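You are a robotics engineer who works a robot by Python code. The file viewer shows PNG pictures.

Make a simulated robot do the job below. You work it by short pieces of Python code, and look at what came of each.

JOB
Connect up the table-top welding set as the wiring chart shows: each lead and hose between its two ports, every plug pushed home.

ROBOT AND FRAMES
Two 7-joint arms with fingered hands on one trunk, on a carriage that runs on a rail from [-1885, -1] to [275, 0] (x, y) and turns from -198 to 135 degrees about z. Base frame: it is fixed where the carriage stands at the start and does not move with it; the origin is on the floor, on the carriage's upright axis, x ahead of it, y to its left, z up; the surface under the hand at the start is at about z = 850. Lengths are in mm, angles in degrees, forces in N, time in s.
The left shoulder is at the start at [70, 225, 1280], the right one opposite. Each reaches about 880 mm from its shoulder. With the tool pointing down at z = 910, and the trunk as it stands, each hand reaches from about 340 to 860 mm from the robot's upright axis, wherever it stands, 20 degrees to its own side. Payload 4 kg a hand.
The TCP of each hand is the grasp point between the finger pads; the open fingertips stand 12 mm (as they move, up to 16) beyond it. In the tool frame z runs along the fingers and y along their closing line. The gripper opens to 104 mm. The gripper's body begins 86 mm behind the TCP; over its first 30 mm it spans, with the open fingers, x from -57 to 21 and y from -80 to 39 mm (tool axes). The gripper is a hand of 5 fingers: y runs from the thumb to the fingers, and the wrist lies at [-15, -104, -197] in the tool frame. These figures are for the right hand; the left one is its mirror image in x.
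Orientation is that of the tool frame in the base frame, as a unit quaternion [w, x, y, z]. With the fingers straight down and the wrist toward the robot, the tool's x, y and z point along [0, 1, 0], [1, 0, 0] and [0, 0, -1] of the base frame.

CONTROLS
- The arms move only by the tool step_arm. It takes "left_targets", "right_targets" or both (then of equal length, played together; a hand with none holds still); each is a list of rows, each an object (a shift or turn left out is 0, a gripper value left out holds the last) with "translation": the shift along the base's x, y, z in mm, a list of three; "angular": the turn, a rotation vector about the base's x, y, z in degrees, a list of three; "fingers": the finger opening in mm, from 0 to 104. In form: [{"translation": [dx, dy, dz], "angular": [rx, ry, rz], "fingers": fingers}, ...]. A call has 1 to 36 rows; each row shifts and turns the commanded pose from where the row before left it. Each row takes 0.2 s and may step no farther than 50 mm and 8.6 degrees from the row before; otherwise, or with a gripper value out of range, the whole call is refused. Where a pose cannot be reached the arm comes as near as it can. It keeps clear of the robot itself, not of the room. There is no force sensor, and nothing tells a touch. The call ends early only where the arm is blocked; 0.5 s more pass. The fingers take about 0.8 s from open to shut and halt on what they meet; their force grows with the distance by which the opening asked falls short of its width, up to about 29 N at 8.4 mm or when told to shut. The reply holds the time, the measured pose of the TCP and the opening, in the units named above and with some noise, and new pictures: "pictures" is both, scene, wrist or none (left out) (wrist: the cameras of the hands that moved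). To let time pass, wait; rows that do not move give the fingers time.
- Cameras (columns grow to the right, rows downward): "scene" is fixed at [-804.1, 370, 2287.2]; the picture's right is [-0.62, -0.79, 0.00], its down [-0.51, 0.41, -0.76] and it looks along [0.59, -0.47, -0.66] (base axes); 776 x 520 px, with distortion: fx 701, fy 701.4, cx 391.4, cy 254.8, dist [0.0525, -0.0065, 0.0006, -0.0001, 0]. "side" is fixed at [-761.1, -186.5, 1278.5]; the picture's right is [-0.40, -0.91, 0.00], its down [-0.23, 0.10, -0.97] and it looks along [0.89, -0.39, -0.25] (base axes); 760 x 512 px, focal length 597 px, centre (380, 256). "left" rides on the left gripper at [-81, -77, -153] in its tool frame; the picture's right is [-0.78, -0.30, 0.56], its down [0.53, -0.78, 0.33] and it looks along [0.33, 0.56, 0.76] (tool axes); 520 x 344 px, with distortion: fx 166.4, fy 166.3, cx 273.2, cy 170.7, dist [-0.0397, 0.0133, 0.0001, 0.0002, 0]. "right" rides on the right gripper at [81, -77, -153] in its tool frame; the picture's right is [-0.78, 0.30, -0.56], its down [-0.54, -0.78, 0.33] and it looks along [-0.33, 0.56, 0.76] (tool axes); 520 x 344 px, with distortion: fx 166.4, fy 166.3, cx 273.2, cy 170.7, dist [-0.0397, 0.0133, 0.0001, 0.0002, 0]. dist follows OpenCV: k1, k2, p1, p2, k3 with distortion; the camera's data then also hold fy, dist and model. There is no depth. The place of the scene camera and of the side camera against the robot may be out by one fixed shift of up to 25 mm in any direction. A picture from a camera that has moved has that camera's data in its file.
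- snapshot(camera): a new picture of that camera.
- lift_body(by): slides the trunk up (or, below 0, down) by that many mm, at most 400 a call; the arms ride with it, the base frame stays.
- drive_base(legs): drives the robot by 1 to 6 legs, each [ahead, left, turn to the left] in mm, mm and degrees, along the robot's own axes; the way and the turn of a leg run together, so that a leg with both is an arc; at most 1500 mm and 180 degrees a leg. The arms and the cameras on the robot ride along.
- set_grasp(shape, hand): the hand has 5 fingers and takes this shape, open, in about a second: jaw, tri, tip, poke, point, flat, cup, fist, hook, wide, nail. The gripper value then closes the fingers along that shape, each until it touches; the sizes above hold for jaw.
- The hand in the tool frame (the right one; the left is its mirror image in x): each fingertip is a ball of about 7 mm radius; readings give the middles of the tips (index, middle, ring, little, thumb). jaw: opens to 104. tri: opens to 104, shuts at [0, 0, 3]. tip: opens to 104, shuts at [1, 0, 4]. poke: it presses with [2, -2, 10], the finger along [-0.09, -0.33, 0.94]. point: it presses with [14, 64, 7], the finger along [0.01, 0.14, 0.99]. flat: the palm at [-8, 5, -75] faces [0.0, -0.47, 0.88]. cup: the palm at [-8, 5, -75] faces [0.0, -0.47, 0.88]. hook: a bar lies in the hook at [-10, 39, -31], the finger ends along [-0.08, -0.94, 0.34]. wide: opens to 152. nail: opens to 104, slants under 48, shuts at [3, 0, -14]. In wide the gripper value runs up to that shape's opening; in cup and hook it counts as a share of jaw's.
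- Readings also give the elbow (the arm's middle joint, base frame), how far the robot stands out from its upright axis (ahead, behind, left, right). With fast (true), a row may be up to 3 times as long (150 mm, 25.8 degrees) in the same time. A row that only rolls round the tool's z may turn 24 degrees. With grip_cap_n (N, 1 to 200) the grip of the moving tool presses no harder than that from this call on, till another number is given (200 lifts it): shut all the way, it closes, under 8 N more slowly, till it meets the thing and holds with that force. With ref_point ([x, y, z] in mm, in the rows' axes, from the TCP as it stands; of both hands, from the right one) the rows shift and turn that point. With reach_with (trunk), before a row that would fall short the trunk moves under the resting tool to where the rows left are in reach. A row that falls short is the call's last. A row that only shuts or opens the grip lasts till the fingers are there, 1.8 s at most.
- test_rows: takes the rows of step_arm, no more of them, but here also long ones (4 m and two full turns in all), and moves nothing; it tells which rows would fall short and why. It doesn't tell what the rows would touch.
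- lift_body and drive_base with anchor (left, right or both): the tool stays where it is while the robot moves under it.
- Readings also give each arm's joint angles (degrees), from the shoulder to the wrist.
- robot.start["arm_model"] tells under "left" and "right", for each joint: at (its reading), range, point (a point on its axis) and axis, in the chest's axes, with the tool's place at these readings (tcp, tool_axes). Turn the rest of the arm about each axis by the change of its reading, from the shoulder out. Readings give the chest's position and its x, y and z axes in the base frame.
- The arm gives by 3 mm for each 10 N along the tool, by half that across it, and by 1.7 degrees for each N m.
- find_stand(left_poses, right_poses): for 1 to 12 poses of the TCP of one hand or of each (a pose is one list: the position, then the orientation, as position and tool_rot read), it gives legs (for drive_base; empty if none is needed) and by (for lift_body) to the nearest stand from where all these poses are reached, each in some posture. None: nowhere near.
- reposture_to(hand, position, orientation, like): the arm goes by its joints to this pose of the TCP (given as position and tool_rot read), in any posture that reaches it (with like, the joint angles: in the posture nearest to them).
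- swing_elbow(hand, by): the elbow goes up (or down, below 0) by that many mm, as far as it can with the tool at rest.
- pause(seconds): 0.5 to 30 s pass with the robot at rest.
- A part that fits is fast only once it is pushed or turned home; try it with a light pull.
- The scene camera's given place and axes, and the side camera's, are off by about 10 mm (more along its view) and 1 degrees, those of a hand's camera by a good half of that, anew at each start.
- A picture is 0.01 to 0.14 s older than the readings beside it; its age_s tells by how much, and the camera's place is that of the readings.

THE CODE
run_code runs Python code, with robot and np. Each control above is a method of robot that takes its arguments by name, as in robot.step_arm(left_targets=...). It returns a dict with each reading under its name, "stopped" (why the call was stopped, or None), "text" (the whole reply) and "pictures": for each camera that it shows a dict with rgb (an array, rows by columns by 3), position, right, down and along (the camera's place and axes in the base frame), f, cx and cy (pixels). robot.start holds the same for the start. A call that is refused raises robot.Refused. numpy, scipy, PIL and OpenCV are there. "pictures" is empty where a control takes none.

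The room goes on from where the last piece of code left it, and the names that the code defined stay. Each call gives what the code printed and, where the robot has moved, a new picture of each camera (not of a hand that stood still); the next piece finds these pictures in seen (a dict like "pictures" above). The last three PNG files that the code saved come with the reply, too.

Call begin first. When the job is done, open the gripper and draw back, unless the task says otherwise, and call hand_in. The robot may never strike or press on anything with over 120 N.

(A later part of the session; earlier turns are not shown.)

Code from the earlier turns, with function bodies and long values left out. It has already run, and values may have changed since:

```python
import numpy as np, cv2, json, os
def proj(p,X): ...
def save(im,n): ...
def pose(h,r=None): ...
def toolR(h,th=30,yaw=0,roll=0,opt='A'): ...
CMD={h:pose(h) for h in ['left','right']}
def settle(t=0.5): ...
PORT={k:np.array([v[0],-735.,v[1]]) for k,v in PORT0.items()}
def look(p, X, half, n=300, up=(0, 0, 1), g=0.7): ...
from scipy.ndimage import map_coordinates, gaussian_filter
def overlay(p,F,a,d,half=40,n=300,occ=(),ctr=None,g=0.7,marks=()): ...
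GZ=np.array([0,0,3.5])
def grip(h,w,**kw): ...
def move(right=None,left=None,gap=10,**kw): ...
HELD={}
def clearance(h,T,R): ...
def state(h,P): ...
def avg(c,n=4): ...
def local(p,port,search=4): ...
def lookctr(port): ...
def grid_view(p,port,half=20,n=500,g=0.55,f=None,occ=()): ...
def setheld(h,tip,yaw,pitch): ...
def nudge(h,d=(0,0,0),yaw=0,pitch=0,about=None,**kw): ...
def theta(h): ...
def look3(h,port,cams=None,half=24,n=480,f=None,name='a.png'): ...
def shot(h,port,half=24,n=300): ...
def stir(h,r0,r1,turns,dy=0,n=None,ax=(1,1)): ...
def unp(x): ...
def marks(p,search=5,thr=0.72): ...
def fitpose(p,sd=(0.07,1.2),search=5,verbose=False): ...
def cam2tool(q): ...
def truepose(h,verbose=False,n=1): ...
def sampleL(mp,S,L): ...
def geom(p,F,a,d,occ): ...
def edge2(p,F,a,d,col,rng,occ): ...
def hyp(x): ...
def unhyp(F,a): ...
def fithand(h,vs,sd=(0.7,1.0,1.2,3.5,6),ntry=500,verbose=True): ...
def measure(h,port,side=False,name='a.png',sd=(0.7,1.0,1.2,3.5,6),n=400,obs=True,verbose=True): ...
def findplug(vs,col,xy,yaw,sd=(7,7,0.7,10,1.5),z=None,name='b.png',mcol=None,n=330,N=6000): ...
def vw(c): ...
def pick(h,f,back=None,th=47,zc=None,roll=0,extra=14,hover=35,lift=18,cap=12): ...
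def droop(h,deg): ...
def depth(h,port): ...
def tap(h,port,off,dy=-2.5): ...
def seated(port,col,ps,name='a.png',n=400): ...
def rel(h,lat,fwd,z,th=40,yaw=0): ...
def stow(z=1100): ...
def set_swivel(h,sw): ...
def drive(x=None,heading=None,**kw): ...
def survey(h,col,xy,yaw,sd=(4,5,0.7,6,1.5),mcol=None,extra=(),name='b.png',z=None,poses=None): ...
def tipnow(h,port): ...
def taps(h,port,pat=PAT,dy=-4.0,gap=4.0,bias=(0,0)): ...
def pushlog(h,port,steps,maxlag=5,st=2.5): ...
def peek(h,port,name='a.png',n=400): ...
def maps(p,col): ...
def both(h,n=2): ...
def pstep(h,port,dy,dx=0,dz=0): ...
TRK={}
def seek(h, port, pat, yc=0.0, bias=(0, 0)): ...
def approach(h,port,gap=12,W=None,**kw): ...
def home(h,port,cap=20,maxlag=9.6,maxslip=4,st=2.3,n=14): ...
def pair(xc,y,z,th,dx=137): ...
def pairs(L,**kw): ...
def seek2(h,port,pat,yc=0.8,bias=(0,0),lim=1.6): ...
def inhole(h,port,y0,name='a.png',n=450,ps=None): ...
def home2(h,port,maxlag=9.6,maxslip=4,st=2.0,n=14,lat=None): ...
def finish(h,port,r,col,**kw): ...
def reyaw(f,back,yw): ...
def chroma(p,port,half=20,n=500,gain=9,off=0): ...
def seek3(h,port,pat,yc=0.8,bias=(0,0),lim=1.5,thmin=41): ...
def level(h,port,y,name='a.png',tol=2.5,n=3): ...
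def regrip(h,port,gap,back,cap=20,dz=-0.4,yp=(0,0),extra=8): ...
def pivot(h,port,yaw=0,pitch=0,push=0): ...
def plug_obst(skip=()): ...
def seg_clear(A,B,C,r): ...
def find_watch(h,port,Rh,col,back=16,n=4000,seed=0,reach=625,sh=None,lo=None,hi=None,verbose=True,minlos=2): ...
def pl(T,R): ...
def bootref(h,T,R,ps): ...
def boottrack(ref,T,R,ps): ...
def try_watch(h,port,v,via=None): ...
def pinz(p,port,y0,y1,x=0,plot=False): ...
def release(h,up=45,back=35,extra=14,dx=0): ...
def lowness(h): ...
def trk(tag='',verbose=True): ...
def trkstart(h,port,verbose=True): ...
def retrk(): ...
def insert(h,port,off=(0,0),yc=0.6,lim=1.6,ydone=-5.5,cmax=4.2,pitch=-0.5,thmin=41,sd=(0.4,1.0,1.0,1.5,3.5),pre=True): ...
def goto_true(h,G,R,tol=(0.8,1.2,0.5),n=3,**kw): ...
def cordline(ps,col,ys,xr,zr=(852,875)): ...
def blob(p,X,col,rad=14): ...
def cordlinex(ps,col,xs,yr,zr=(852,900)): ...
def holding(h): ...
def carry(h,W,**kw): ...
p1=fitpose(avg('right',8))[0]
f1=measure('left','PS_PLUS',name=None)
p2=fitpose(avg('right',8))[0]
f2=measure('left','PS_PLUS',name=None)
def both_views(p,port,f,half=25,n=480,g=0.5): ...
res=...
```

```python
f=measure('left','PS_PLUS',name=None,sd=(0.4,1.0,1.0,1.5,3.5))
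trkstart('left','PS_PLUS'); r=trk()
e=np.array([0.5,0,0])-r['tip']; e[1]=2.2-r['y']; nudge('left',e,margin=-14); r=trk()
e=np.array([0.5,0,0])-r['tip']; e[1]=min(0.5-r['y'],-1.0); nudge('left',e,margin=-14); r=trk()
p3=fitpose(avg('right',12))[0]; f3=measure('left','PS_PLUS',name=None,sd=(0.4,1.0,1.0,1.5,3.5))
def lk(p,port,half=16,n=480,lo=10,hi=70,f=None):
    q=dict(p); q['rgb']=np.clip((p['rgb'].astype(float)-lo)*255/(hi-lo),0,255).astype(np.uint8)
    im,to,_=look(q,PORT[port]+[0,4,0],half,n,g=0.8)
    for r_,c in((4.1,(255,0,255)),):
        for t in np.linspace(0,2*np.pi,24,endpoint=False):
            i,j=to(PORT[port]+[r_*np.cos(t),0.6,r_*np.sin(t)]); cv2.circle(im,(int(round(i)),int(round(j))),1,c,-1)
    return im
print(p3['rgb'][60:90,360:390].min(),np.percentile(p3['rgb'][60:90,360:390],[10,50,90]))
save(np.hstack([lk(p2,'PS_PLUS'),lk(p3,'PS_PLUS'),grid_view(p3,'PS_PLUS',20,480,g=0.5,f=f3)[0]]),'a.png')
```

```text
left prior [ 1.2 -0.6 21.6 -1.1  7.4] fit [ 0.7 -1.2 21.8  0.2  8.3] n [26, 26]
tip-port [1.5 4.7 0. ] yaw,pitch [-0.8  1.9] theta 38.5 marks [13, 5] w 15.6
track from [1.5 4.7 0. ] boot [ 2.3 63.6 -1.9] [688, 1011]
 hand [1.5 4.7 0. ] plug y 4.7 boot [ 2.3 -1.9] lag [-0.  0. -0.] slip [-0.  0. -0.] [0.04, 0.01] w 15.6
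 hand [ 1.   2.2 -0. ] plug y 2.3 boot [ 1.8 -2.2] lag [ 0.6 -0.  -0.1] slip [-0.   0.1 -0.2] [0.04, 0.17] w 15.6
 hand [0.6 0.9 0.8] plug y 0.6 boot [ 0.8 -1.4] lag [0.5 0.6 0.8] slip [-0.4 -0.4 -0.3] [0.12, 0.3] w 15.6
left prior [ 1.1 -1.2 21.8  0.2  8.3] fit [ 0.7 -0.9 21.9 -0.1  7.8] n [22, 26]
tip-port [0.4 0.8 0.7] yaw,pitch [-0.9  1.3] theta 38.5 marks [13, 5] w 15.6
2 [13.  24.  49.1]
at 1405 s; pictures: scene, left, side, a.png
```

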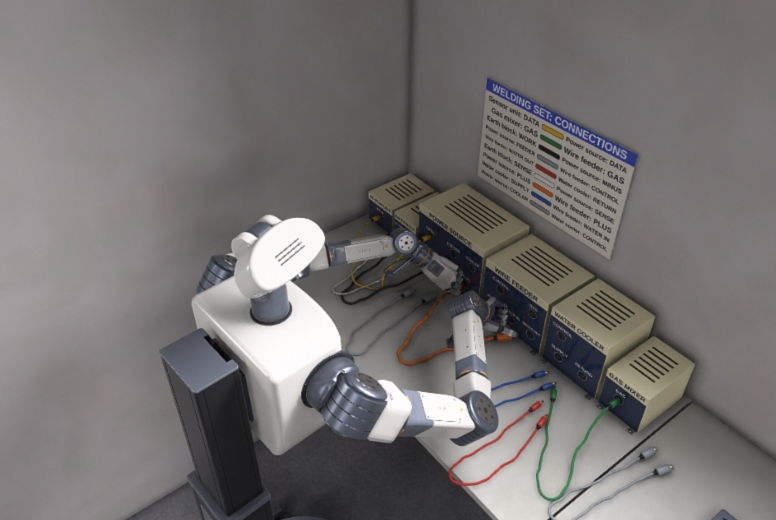

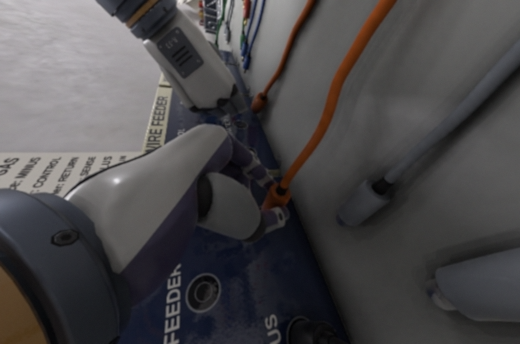

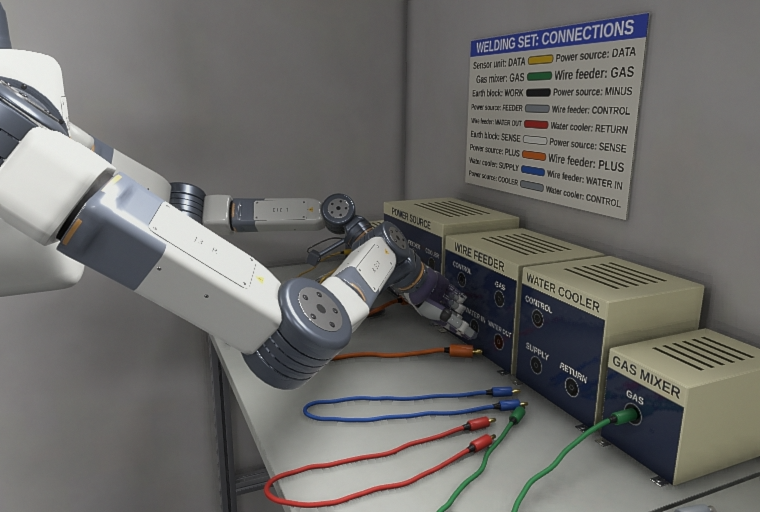

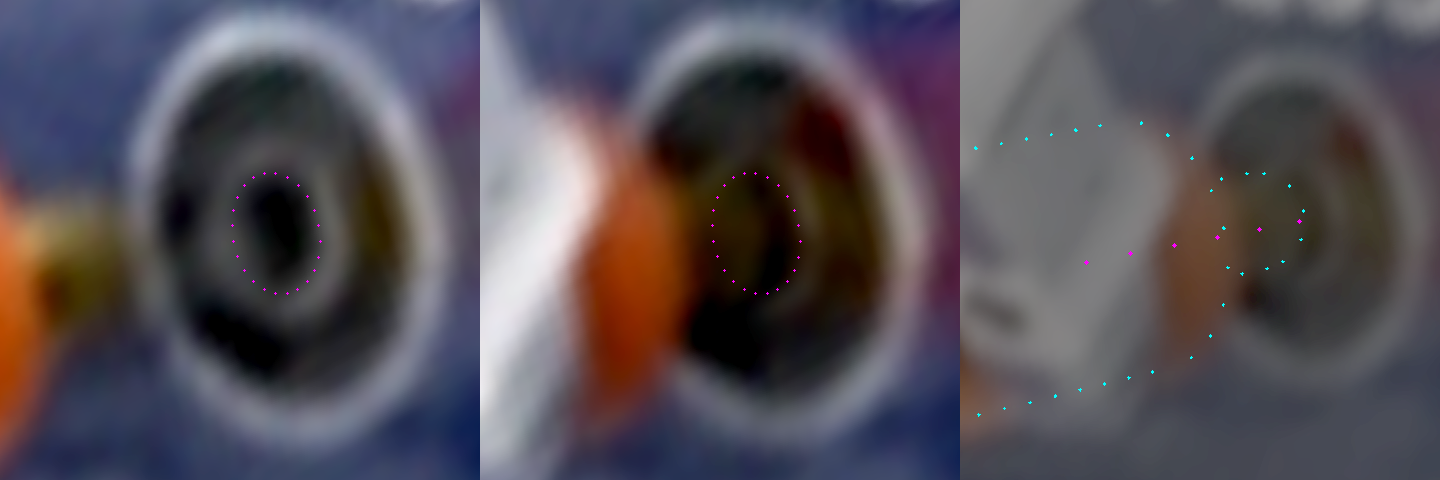

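```python
nudge('left',(0,4.5,-0.5),margin=-14)
for off in [(1.9,-0.4)]:
    res=insert('left','PS_PLUS',off,thmin=38,lim=3.0); print(off,res)
    if res!='blocked': break
save(np.hstack([grid_view(p,'PS_PLUS',30,400)[0] for p in TRK['ps']]),'b.png')
```

```text
tip-port [ 0.3  5.  -0.3] yaw,pitch [-1.2  1.5] theta 38.5 marks [13, 5] w 15.6
   lowness,back (-2.4, 22.4)
   start [ 1.5  3.5 -0.1] boot [ 2.6 62.7 -1.9]
    y 0.6 c 0.9 hand [ 1.3  0.1 -0.1] boot [ 2.5 -1.7] slip [-0.1  0.6  0.1] [0.12, 0.25]
    y 0.5 c 2.0 hand [ 1.3 -0.3 -0.4] boot [ 2.3 -2.2] slip [-0.3  0.8 -0.2] [0.09, 0.23]
    y 0.6 c 3.3 hand [ 1.6 -0.4 -0.3] boot [ 2.8 -1.8] slip [-0.1  1.  -0. ] [0.09, 0.26]
(1.9, -0.4) blocked
at 1413 s; pictures: scene, left, side, b.png
```

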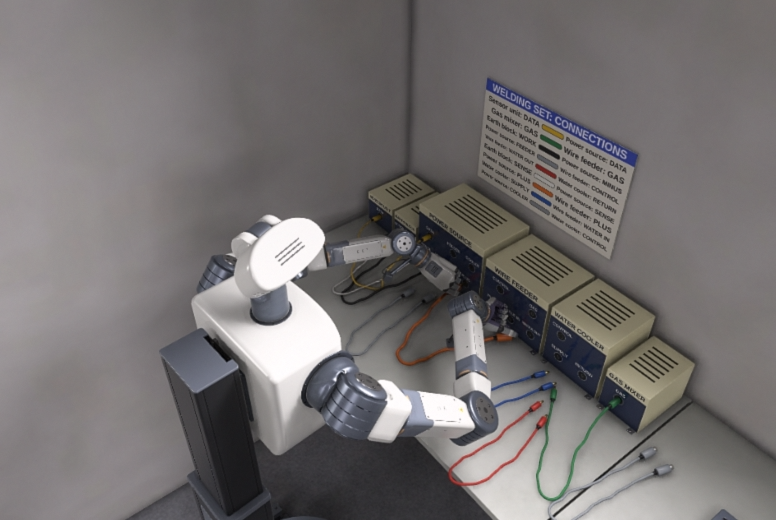

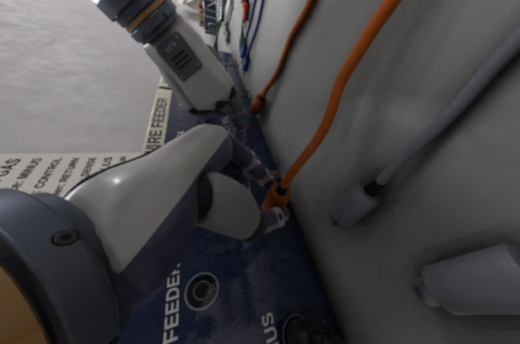

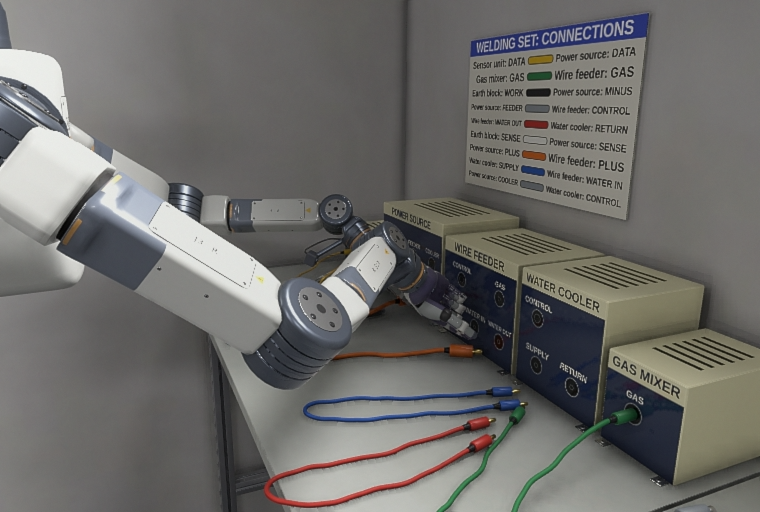

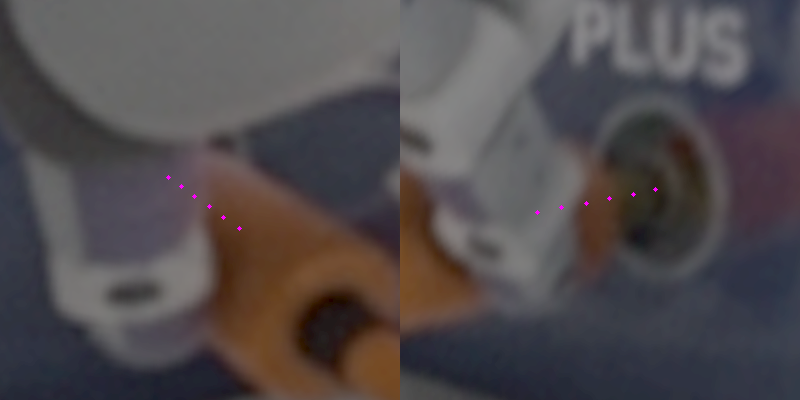

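```python
for off in [(-0.9,-0.8),(0.5,-1.6)]:
    res=insert('left','PS_PLUS',off,thmin=37); print(off,res)
    if res!='blocked': break
save(np.hstack([grid_view(p,'PS_PLUS',30,400)[0] for p in TRK['ps']]),'b.png')
```

```text
tip-port [ 1.9  5.3 -0.4] yaw,pitch [-1.5  1.6] theta 38.5 marks [13, 5] w 15.4
   lowness,back (-2.5, 22.7)
   start [-0.9  3.1 -0.4] boot [ 0.8 62.2 -2.2]
    y 0.4 c 0.7 hand [-1.4 -0.2 -0.4] boot [ 0.5 -2. ] slip [0.2 0.7 0.2] [0.13, 0.3]
    y 0.4 c 1.9 hand [-1.3 -0.5 -0.5] boot [ 0.5 -2.2] slip [0.1 0.9 0. ] [0.14, 0.3]
(-0.9, -0.8) blocked
tip-port [-1.4  5.2 -0.6] yaw,pitch [-1.   2.2] theta 38.5 marks [12, 5] w 15.4
   lowness,back (-2.4, 22.4)
   start [ 0.9  3.  -1.8] boot [ 2.  62.2 -4. ]
    y 0.7 c 1.0 hand [ 0.5  0.5 -0.6] boot [ 1.2 -2.9] slip [-0.3  0.2 -0.1] [0.1, 0.27]
    y 0.4 c 1.9 hand [ 1.  -0.2 -0.6] boot [ 1.9 -3. ] slip [-0.1  0.5 -0.2] [0.08, 0.28]
(0.5, -1.6) blocked
at 1422 s; pictures: scene, side, b.png
```

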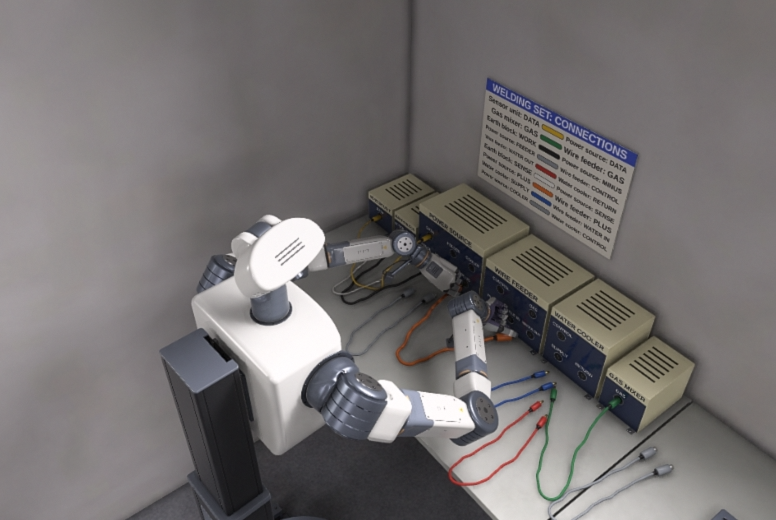

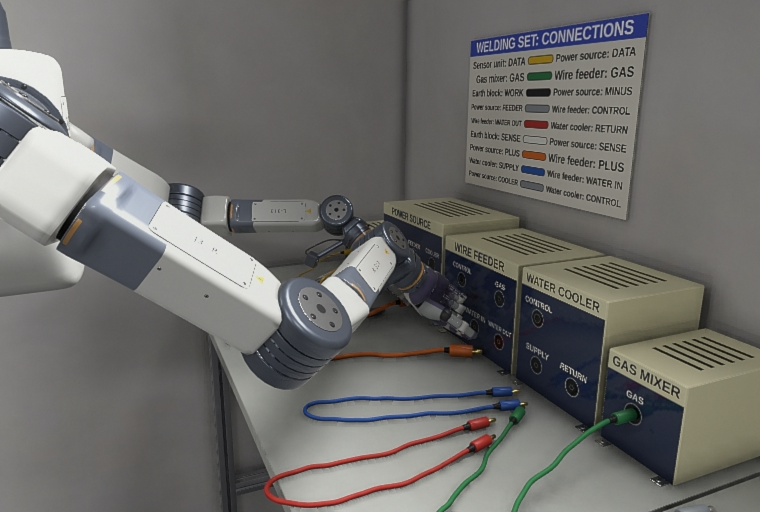

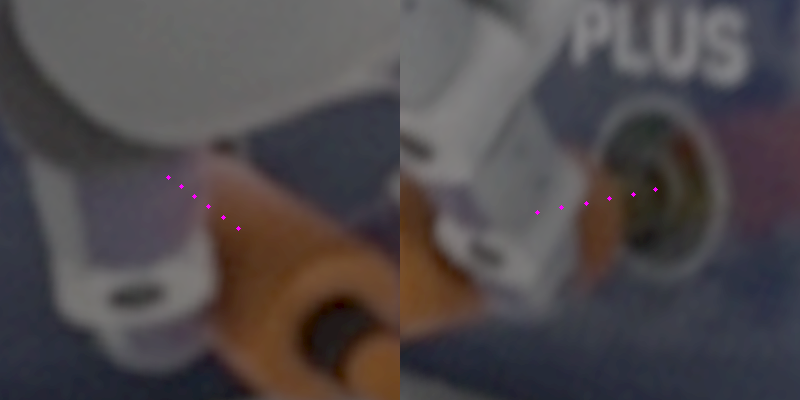

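```python
TAPS=[]
for off in [(2.4,0.2),(2.4,1.3),(2.4,-1.2)]:
    res=insert('left','PS_PLUS',off,thmin=37); print(off,res)
    if res!='blocked': break
save(np.hstack([grid_view(p,'PS_PLUS',30,400)[0] for p in TRK['ps']]),'b.png')
```

```text
tip-port [ 0.7  4.7 -2.4] yaw,pitch [-0.6  1.3] theta 38.6 marks [13, 5] w 16.8
   lowness,back (-2.7, 23.2)
   start [ 2.1  3.9 -0.5] boot [ 2.4 63.3 -2.5]
    y -0.1 c 0.2 hand [ 2.1 -0.6 -0.9] boot [ 2.2 -2.9] slip [-0.5  0.5 -0.5] [0.19, 0.36]
    y -0.2 c 1.3 hand [ 1.7 -0.7 -0.9] boot [ 1.9 -2.8] slip [-0.4  0.5 -0.5] [0.19, 0.4]
    y -0.2 c 2.5 hand [ 2.2 -1.1 -0.7] boot [ 2.7 -2.6] slip [-0.2  0.9 -0.6] [0.17, 0.41]
(2.4, 0.2) blocked
tip-port [ 1.3  6.7 -1.7] yaw,pitch [-1.1  1.3] theta 38.5 marks [13, 5] w 16.3
   lowness,back (-2.2, 22.7)
   start [2.7 3.5 1.4] boot [ 3.7 62.5  0.1]
    y 0.6 c 0.9 hand [2.5 0.3 1.5] boot [3.5 0.2] slip [-0.1  0.3  0.1] [0.24, 0.58]
    y 0.4 c 1.9 hand [ 2.4 -0.1  1.9] boot [3.3 0.8] slip [-0.3  0.5  0.1] [0.27, 0.64]
(2.4, 1.3) blocked
tip-port [3.4 5.5 2.7] yaw,pitch [-0.6  2.9] theta 38.6 marks [13, 5] w 16.0
   lowness,back (-2.0, 23.0)
   start [ 2.4  3.5 -1.1] boot [ 2.9 62.6 -3.9]
    y 0.2 c 0.5 hand [ 1.9 -0.2 -1.7] boot [ 2.6 -4.4] slip [-0.   0.5  0.3] [0.14, 0.45]
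    y 0.2 c 1.7 hand [ 1.9 -0.5 -1.1] boot [ 2.9 -3.5] slip [0.3 0.8 0.6] [0.11, 0.32]
(2.4, -1.2) blocked
at 1438 s; pictures: scene, side, b.png
```

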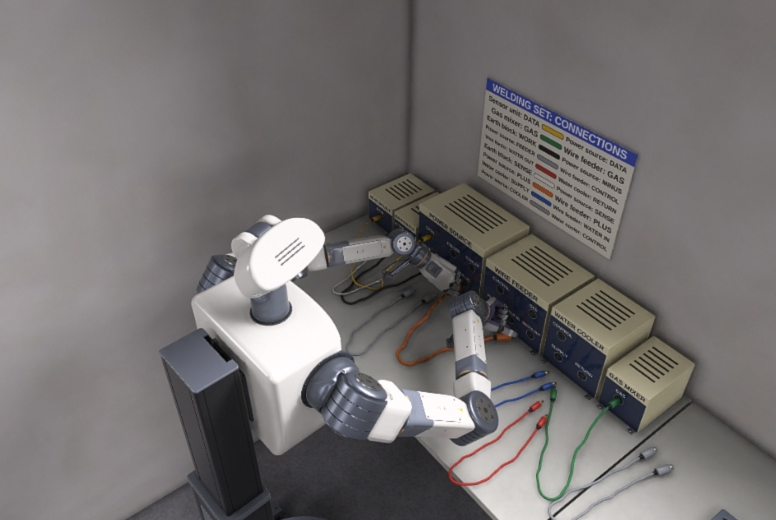

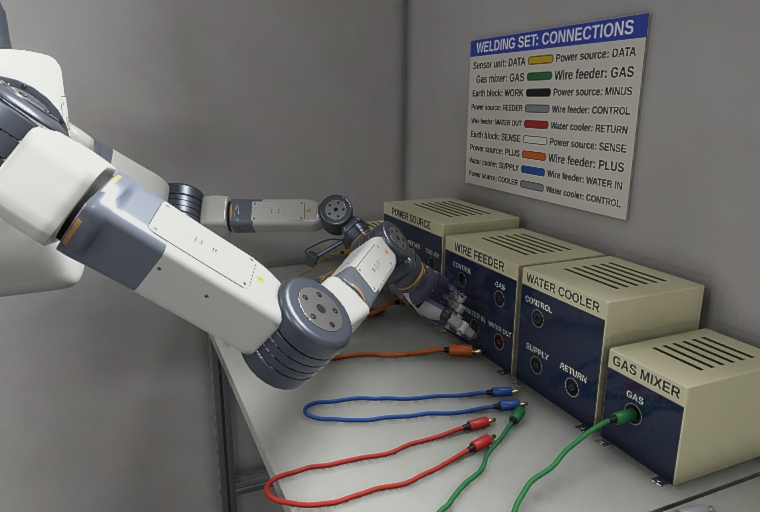

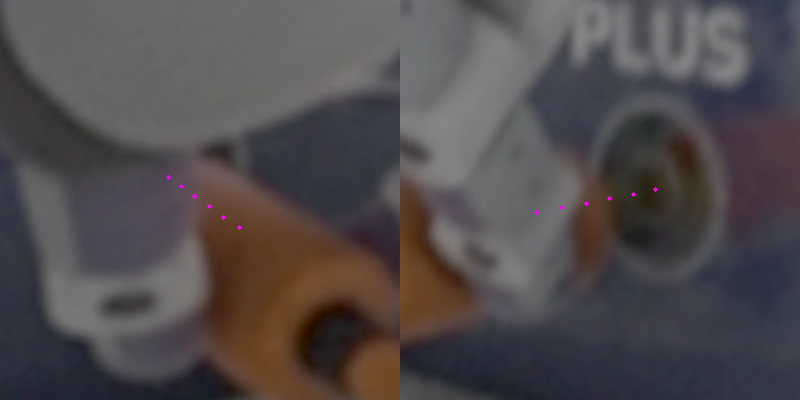

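```python
nudge('left',(-1.5,10,1),margin=-14)
ps_=fitpose(avg('side',10),sd=(0.15,3))[0]; pr=fitpose(avg('right',10))[0]
fo=findplug([pr,ps_],'orange',(48,-712),-12,name=None)
ims=[]
for p in (ps_,pr):
    ims.append(look(p,fo['F']+fo['a']*3,24,480,g=0.8)[0])
for p in (ps_,):
    ims.append(overlay(p,fo['F'],fo['a'],fo['d'],24,480,ctr=fo['F']+fo['a']*3,g=0.8))
save(np.hstack(ims),'a.png')
```

```text
orange F [  75.  -726.9  863. ] yp [-22.5  -3.2] n [25, 59] score 36
at 1439 s; pictures: scene, left, side, a.png
```

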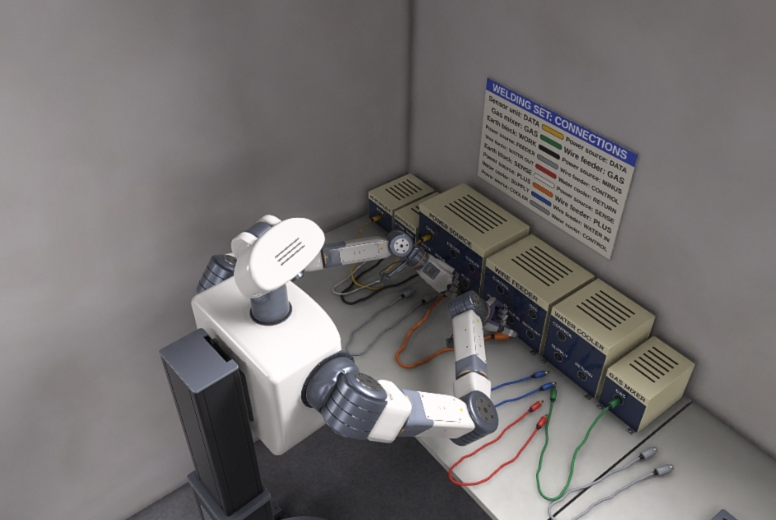

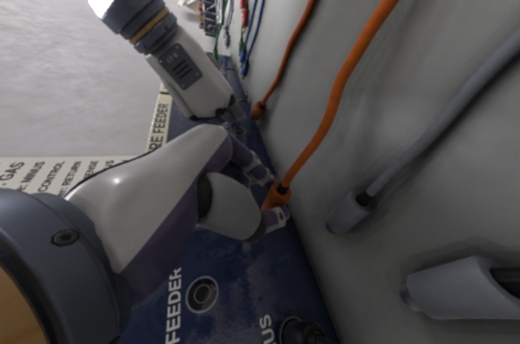

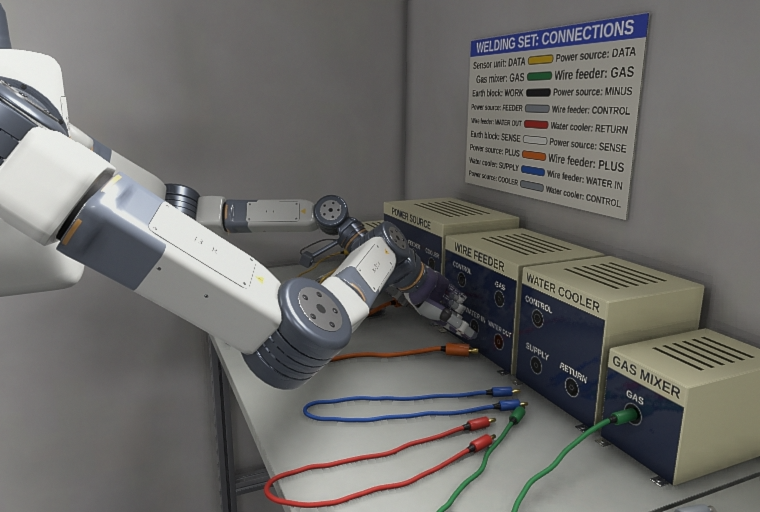

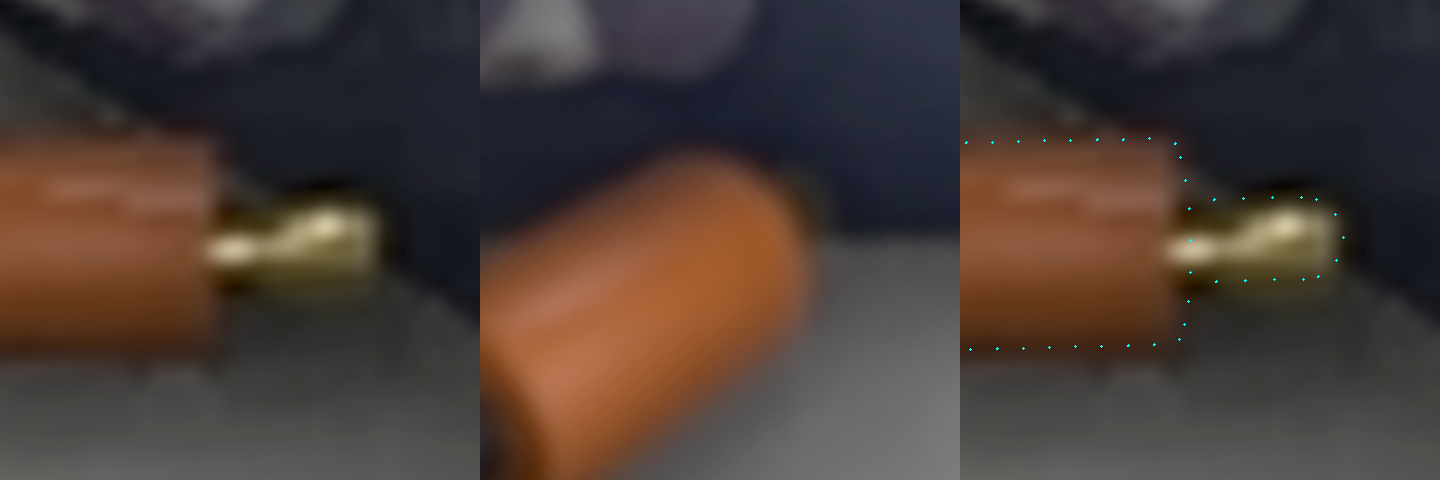

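```python
def frontx(p,port,d,ytip=0.6,z=0,col='orange'):
    # x of the plug front's far rim from the observer picture, assuming the front is at y=ytip+pin length
    P=PORT[port]; sg=np.sign(P[0]-p['position'][0]); xs=np.arange(-4,26,0.1)*sg; im=p['rgb'].astype(float)
    C=im[...,0]-im[...,2]; pr=0
    for dz in(-2,-1,0,1,2):
        u=proj(p,P+np.c_[xs,np.full_like(xs,ytip+d[3]),np.full_like(xs,z+dz)]); pr=pr+map_coordinates(C,[u[:,1],u[:,0]],order=3)/5
    i=pr.argmax(); g=-np.gradient(gaussian_filter(pr,4)); j=i+g[i:i+90].argmax(); w=np.clip(g[max(j-25,0):j+26]-0.5*g[j],0,None)
    return float((xs[max(j-25,0):j+26]*w).sum()/w.sum()-sg*d[0])
h,port='left','PS_PLUS'
f=measure(h,port,sd=(0.4,1.0,1.0,1.5,3.5),name=None)
nudge(h,np.array([-1.5,5,0])-f['tip'],yaw=-7-f['yp'][0],margin=-14)
f=measure(h,port,sd=(0.4,1.0,1.0,1.5,3.5))
trkstart(h,port); r=trk()
print('F est',f['F']-PORT[port],'frontx',frontx(TRK['ps'][1],port,HELD[h]['d'],ytip=r['y']))
print(clearance(h,*pose(h))[:3],lowness(h))
```

```text
left prior [ 0.9 -1.6 21.1  0.3  9.4] fit [ 0.8 -1.1 21.1  1.3  9.6] n [25, 29]
tip-port [ 1.7 16.2  0.1] yaw,pitch [0.5 3.1] theta 38.4 marks [13, 5] w 16.3
left prior [ 1.2 -1.1 21.1  1.3  9.6] fit [ 0.6 -0.8 21.8  0.3 10.4] n [34, 29]
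tip-port [-2.   4.3  0.9] yaw,pitch [-8.2  4. ] theta 38.1 marks [13, 5] w 16.9
track from [-2.   4.3  0.9] boot [ 6.4 62.5 -3.2] [712, 828]
 hand [-2.   4.3  0.9] plug y 4.3 boot [ 6.4 -3.2] lag [ 0.  0. -0.] slip [-0. -0.  0.] [0.01, 0.01] w 16.9
F est [ 0.5 21.6 -0.4] frontx -4.038082481863908
[(np.float64(33.4), 'lilk', 'box'), (np.float64(40.5), 'ringk', 'box'), (np.float64(50.0), 'palm', 'box')] (-1.6, 23.6)
at 1440 s; pictures: scene, left, side, a.png
```

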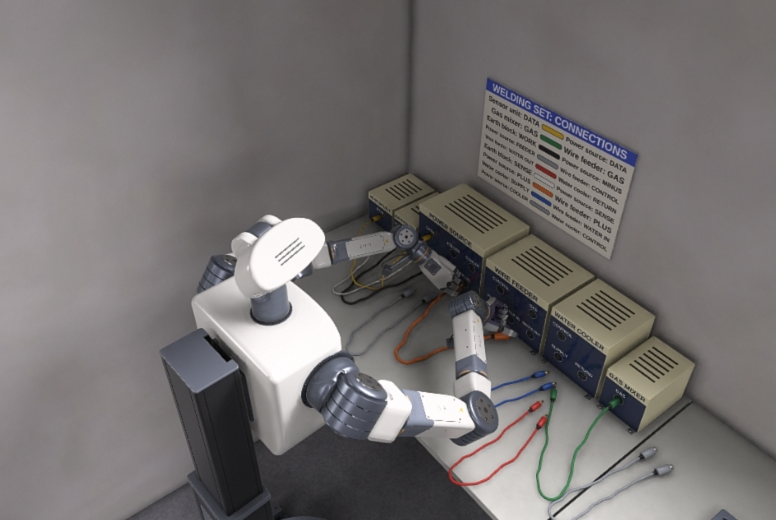

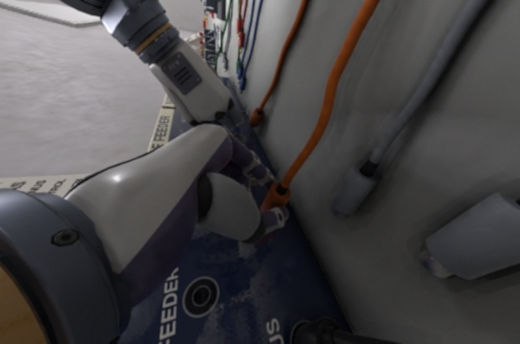

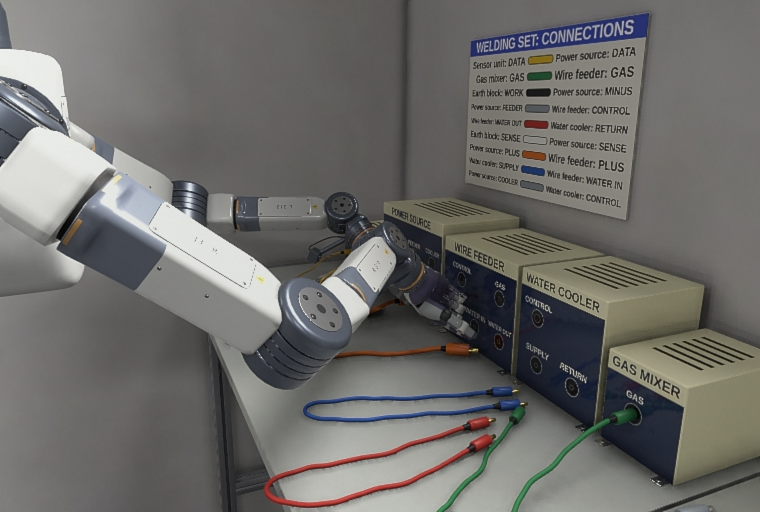

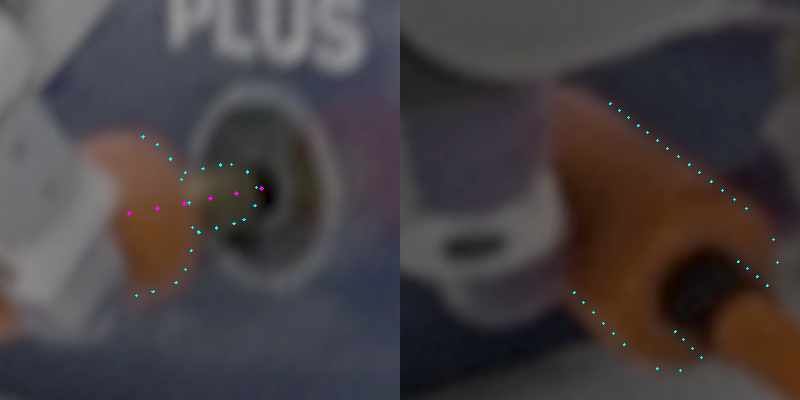

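```python
def frontx(p,port,d,ytip=0.6,z=0,col='orange'):
    P=PORT[port]; sg=-np.sign(P[0]-p['position'][0]); xs=np.arange(-4,26,0.1)*sg; im=p['rgb'].astype(float)
    C=im[...,0]-im[...,2]; pr=0
    for dz in(-2,-1,0,1,2):
        u=proj(p,P+np.c_[xs,np.full_like(xs,ytip+d[3]),np.full_like(xs,z+dz)]); pr=pr+map_coordinates(C,[u[:,1],u[:,0]],order=3)/5
    i=pr.argmax(); g=-np.gradient(gaussian_filter(pr,4)); j=i+g[i:i+90].argmax(); w=np.clip(g[max(j-25,0):j+26]-0.5*g[j],0,None)
    return float((xs[max(j-25,0):j+26]*w).sum()/w.sum()-sg*d[0])
d=HELD[h]['d']
print('frontx',frontx(TRK['ps'][1],port,d,ytip=r['y']))
nudge(h,(-4,-1.5,-0.9),margin=-14); r=trk(); print('frontx',frontx(TRK['ps'][1],port,d,ytip=r['y']))
e=np.array([-6,0,0])-r['tip']; e[1]=-0.2-r['y']; nudge(h,e,margin=-14); r=trk(); print('frontx',frontx(TRK['ps'][1],port,d,ytip=r['y']))
LOG=[]
for k in range(11):
    c=r['lag'][1]+r['slip'][1]
    nudge(h,(1.1,float(np.clip((c-1.5)*0.6,-0.8,0.6)),float(np.clip(-r['tip'][2]*0.4,-0.5,0.5))),margin=-14); r=trk(str(k)); fx=frontx(TRK['ps'][1],port,d,ytip=0.9); print('     frontx %.1f'%fx)
    LOG.append((r,fx))
    if r['y']<-1.2 or r['slip'][0]>1.6 or abs(r['slip'][2])>2: break
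save(np.hstack([grid_view(p,'PS_PLUS',30,400)[0] for p in TRK['ps']]),'b.png')
```

```text
frontx 1.4717161534136487
 hand [-6.6  2.5  0.5] plug y 2.6 boot [ 2.2 -3.6] lag [-0.6 -0.3  0.6] slip [ 0.3  0.1 -0. ] [0.04, 0.11] w 16.8
frontx -3.561202018783481
 hand [-5.3  0.   0.2] plug y 0.3 boot [ 3.1 -4.3] lag [0.1 0.1 0.8] slip [-0.   0.3 -0.4] [0.06, 0.16] w 16.7
frontx -2.228518644933329
0 hand [-4.  -0.9  0.9] plug y -0.5 boot [ 4.3 -3.8] lag [ 0.3 -0.2  1.6] slip [-0.1  0.4 -0.6] [0.1, 0.25] w 16.7
     frontx -2.5
1 hand [-3.3 -1.5 -0.2] plug y -1.5 boot [ 4.8 -5.4] lag [-0.1  0.   0.9] slip [-0.3 -0.  -1.2] [0.13, 0.22] w 16.7
     frontx -2.4
at 1444 s; pictures: scene, left, side, b.png
```

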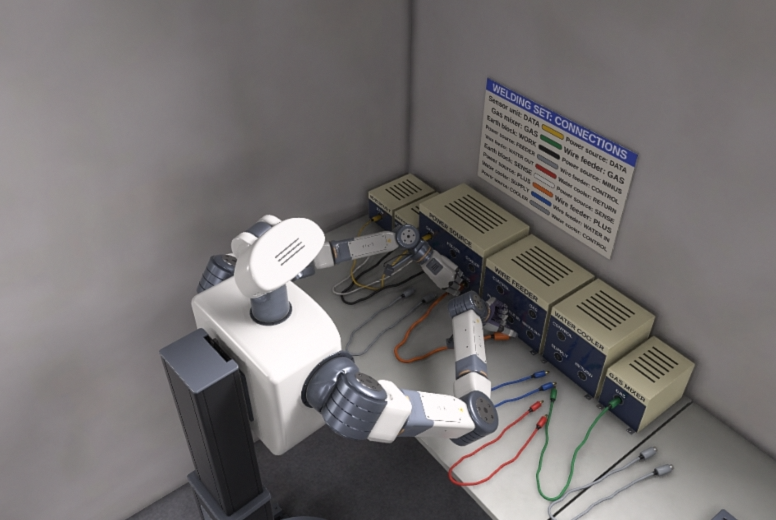

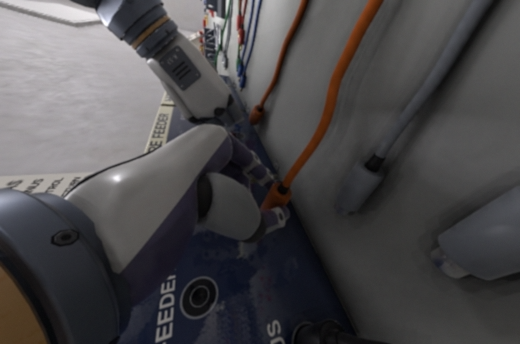

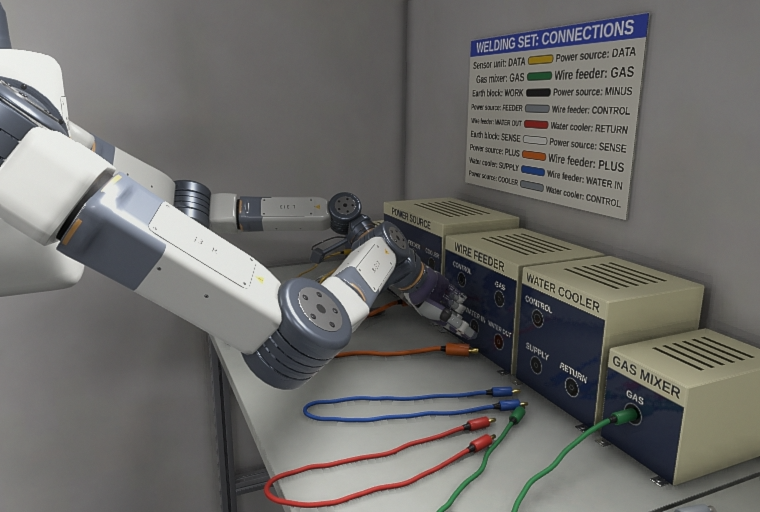

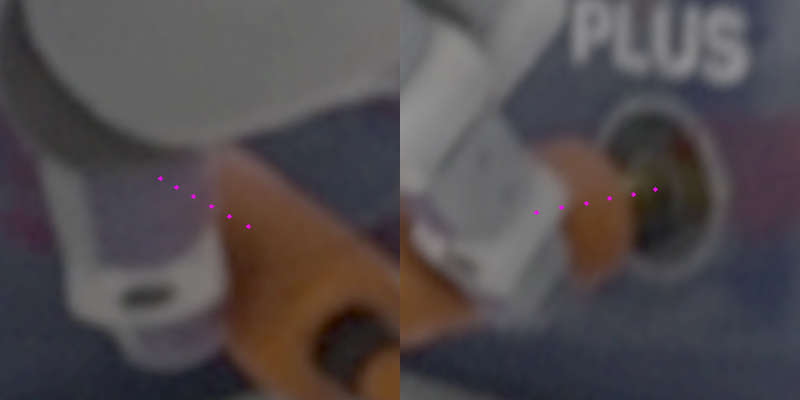

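```python
for k in range(3):
    nudge(h,(0,-1.2,0),yaw=1.5,pitch=-0.7,margin=-14); r=trk(str(k)); print('     frontx %.1f'%frontx(TRK['ps'][1],port,d,ytip=r['y']))
    if r['lag'][1]+r['slip'][1]>2.5: break
save(np.hstack([grid_view(p,'PS_PLUS',30,400)[0] for p in TRK['ps']]),'b.png')
```

```text
0 hand [-3.3 -3.4  0.5] plug y -2.6 boot [ 3.3 -4.3] lag [-0.2 -0.7  1.4] slip [-0.2  0.5 -1.3] [0.18, 0.41] w 16.7
     frontx -0.9
1 hand [-3.6 -4.6  0.9] plug y -3.2 boot [ 1.4 -3.2] lag [-0.4 -0.8  1.8] slip [-0.3  1.  -1.3] [0.26, 0.59] w 16.8
     frontx -1.8
2 hand [-3.4 -5.3  0.4] plug y -3.5 boot [ 0.2 -3.3] lag [-0.3 -0.3  1.3] slip [-0.1  1.2 -1.6] [0.32, 0.69] w 16.8
     frontx -2.6
at 1448 s; pictures: scene, left, side, b.png
```

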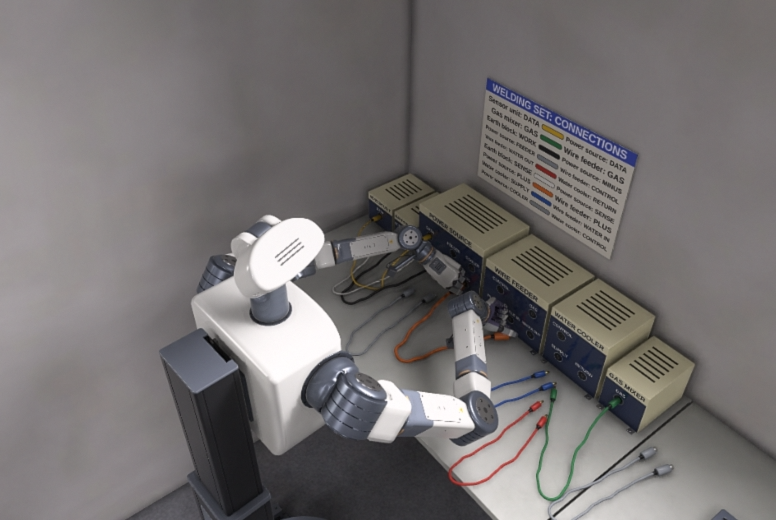

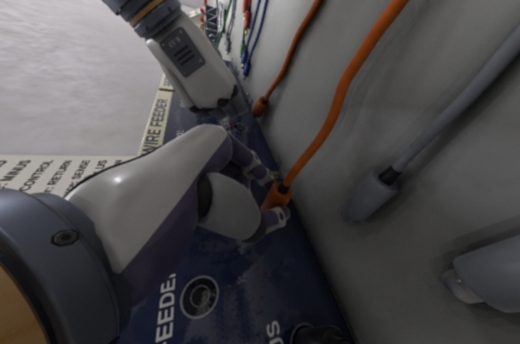

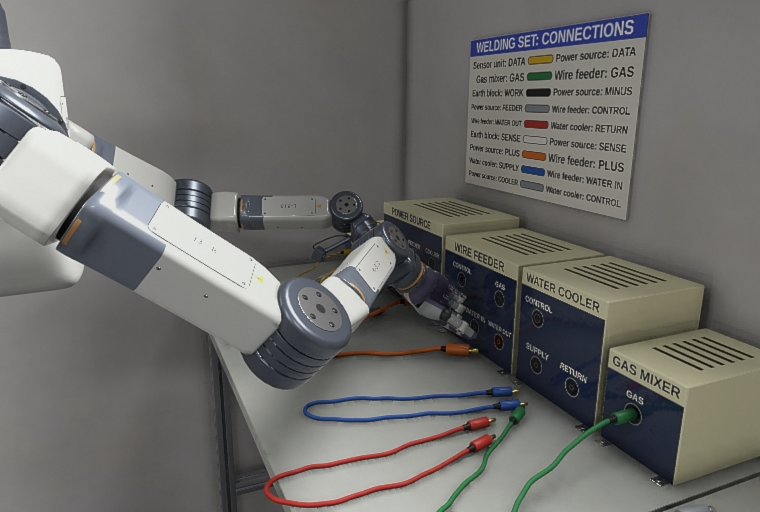

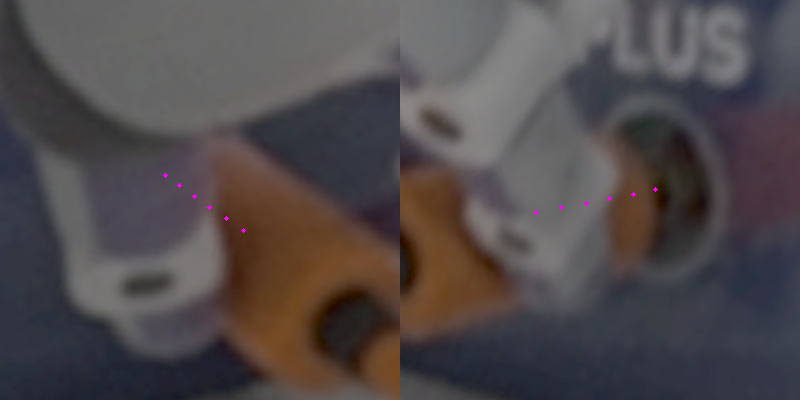

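```python
x,pc=inhole(h,port,-4.5)
retrk()
for k in range(3):
    nudge(h,(0,-1.3,0.3),pitch=-0.5,margin=-14); r=trk(str(k))
    if r['lag'][1]+r['slip'][1]>2.5: break
x,pc=inhole(h,port,r['y']-1); print(theta(h),clearance(h,*pose(h))[:2])
```

```text
gap 13.3 yaw 0.0 pitch 3.1 pinch rel port [-0.3 35.7 -3.2] pinch back 22.6 pinch-axis [-0.3 -0.1 -1.2]
0 hand [-3.2 -6.1  0.6] plug y -4.2 boot [ 0.4 -2.6] lag [-0.1  0.3  1.3] slip [ 0.  0. -0.] [0.02, 0.1] w 16.7
1 hand [-3.3 -6.8  0.9] plug y -4.6 boot [ 0.4 -1.8] lag [-0.2  0.8  1.1] slip [0.  0.3 0. ] [0.06, 0.22] w 16.9
2 hand [-3.1 -9.2  1.3] plug y -6.9 boot [ 0.9 -0.5] lag [ 0.  -0.2  1.3] slip [0.4 0.4 0.4] [0.1, 0.39] w 16.9
gap 9.8 yaw -0.4 pitch -0.1 pinch rel port [ 0.  31.9 -1.3] pinch back 22.2 pinch-axis [-0.2  0.  -1.3]
35.11724161353121 [(np.float64(12.9), 'lilk', 'box'), (np.float64(20.8), 'ringk', 'box')]
at 1451 s; pictures: scene, left, side, a.png
```

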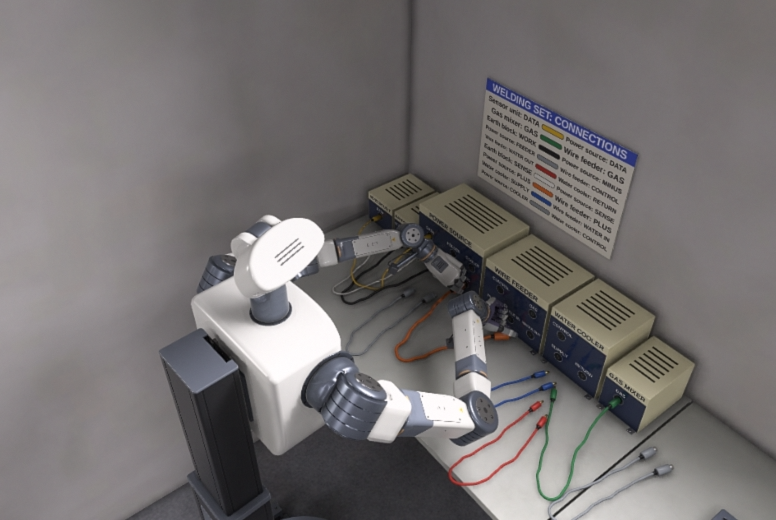

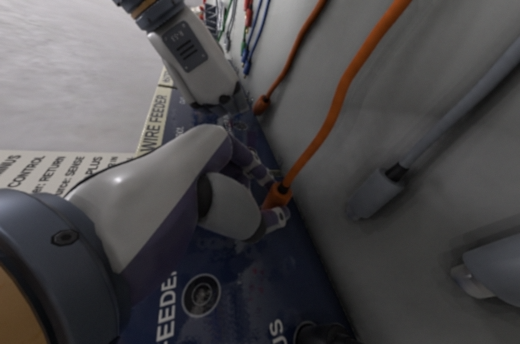

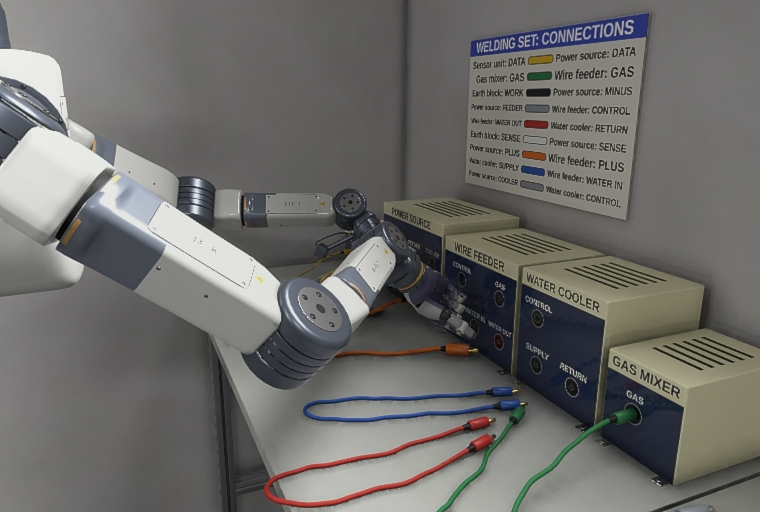

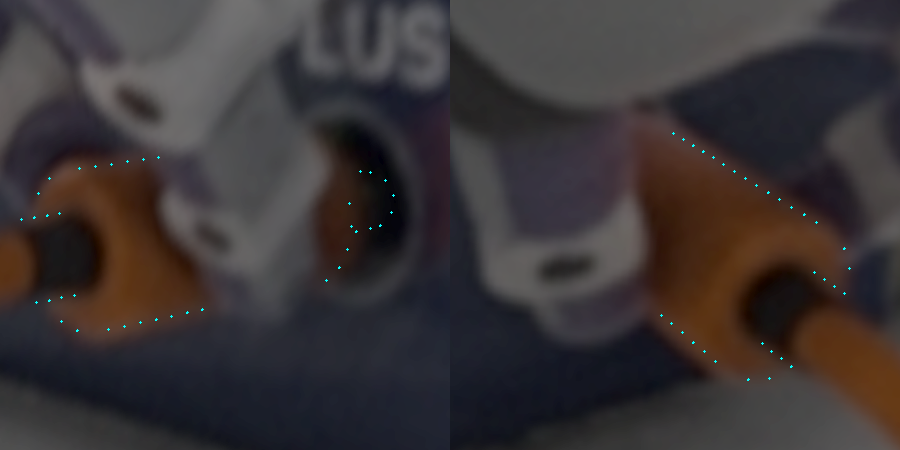

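```python
retrk()
for k in range(3):
    nudge(h,(0,-1.4,0),margin=-14); r=trk(str(k))
    if r['lag'][1]+r['slip'][1]>2.0: break
x,pc=inhole(h,port,r['y']-1,name=None)
nudge(h,(0,max(r['lag'][1],0),0),margin=-14)
grip(h,2*d[0]+9,grip_cap_n=20); settle()
T,R=CMD[h]; R2=toolR(h,45,0); move(left=(T+R@GZ-R2@GZ+[0,2,0],R2),quiet=True,test=False,margin=-14,step=6,ast=4); settle()
regrip(h,port,x[0],25,cap=20,dz=-0.8,extra=9)
x,pc=inhole(h,port,x[0]-d[3])
```

```text
0 hand [ -2.7 -10.2   1.2] plug y -8.1 boot [ 1.2 -0.7] lag [0.4 0.2 1.2] slip [-0.1 -0.2 -0.1] [0.04, 0.05] w 16.9
1 hand [ -3.1 -10.6   1.2] plug y -8.3 boot [ 0.7 -0.7] lag [0.  1.2 1.2] slip [-0.1 -0.1 -0.1] [0.04, 0.13] w 16.9
2 hand [ -3.4 -11.4   0.9] plug y -9.0 boot [ 0.4 -1.3] lag [-0.2  1.7  1. ] slip [-0.2  0.1 -0.4] [0.06, 0.15] w 16.9
gap 7.9 yaw 0.8 pitch 1.1 pinch rel port [-0.3 29.7 -1.6] pinch back 21.8 pinch-axis [ 0.2 -0.  -1. ]
regrip err [ 0.4 -0.9  0.4] w 12.3 [-0.6, 14.0, 3.9] [0.3, -16.7, 2.8]
gap 8.6 yaw 0.8 pitch 2.7 pinch rel port [ 0.2 34.2 -1.3] pinch back 25.7 pinch-axis [0.7 0.  0.3]
at 1461 s; pictures: scene, left, side, a.png
```

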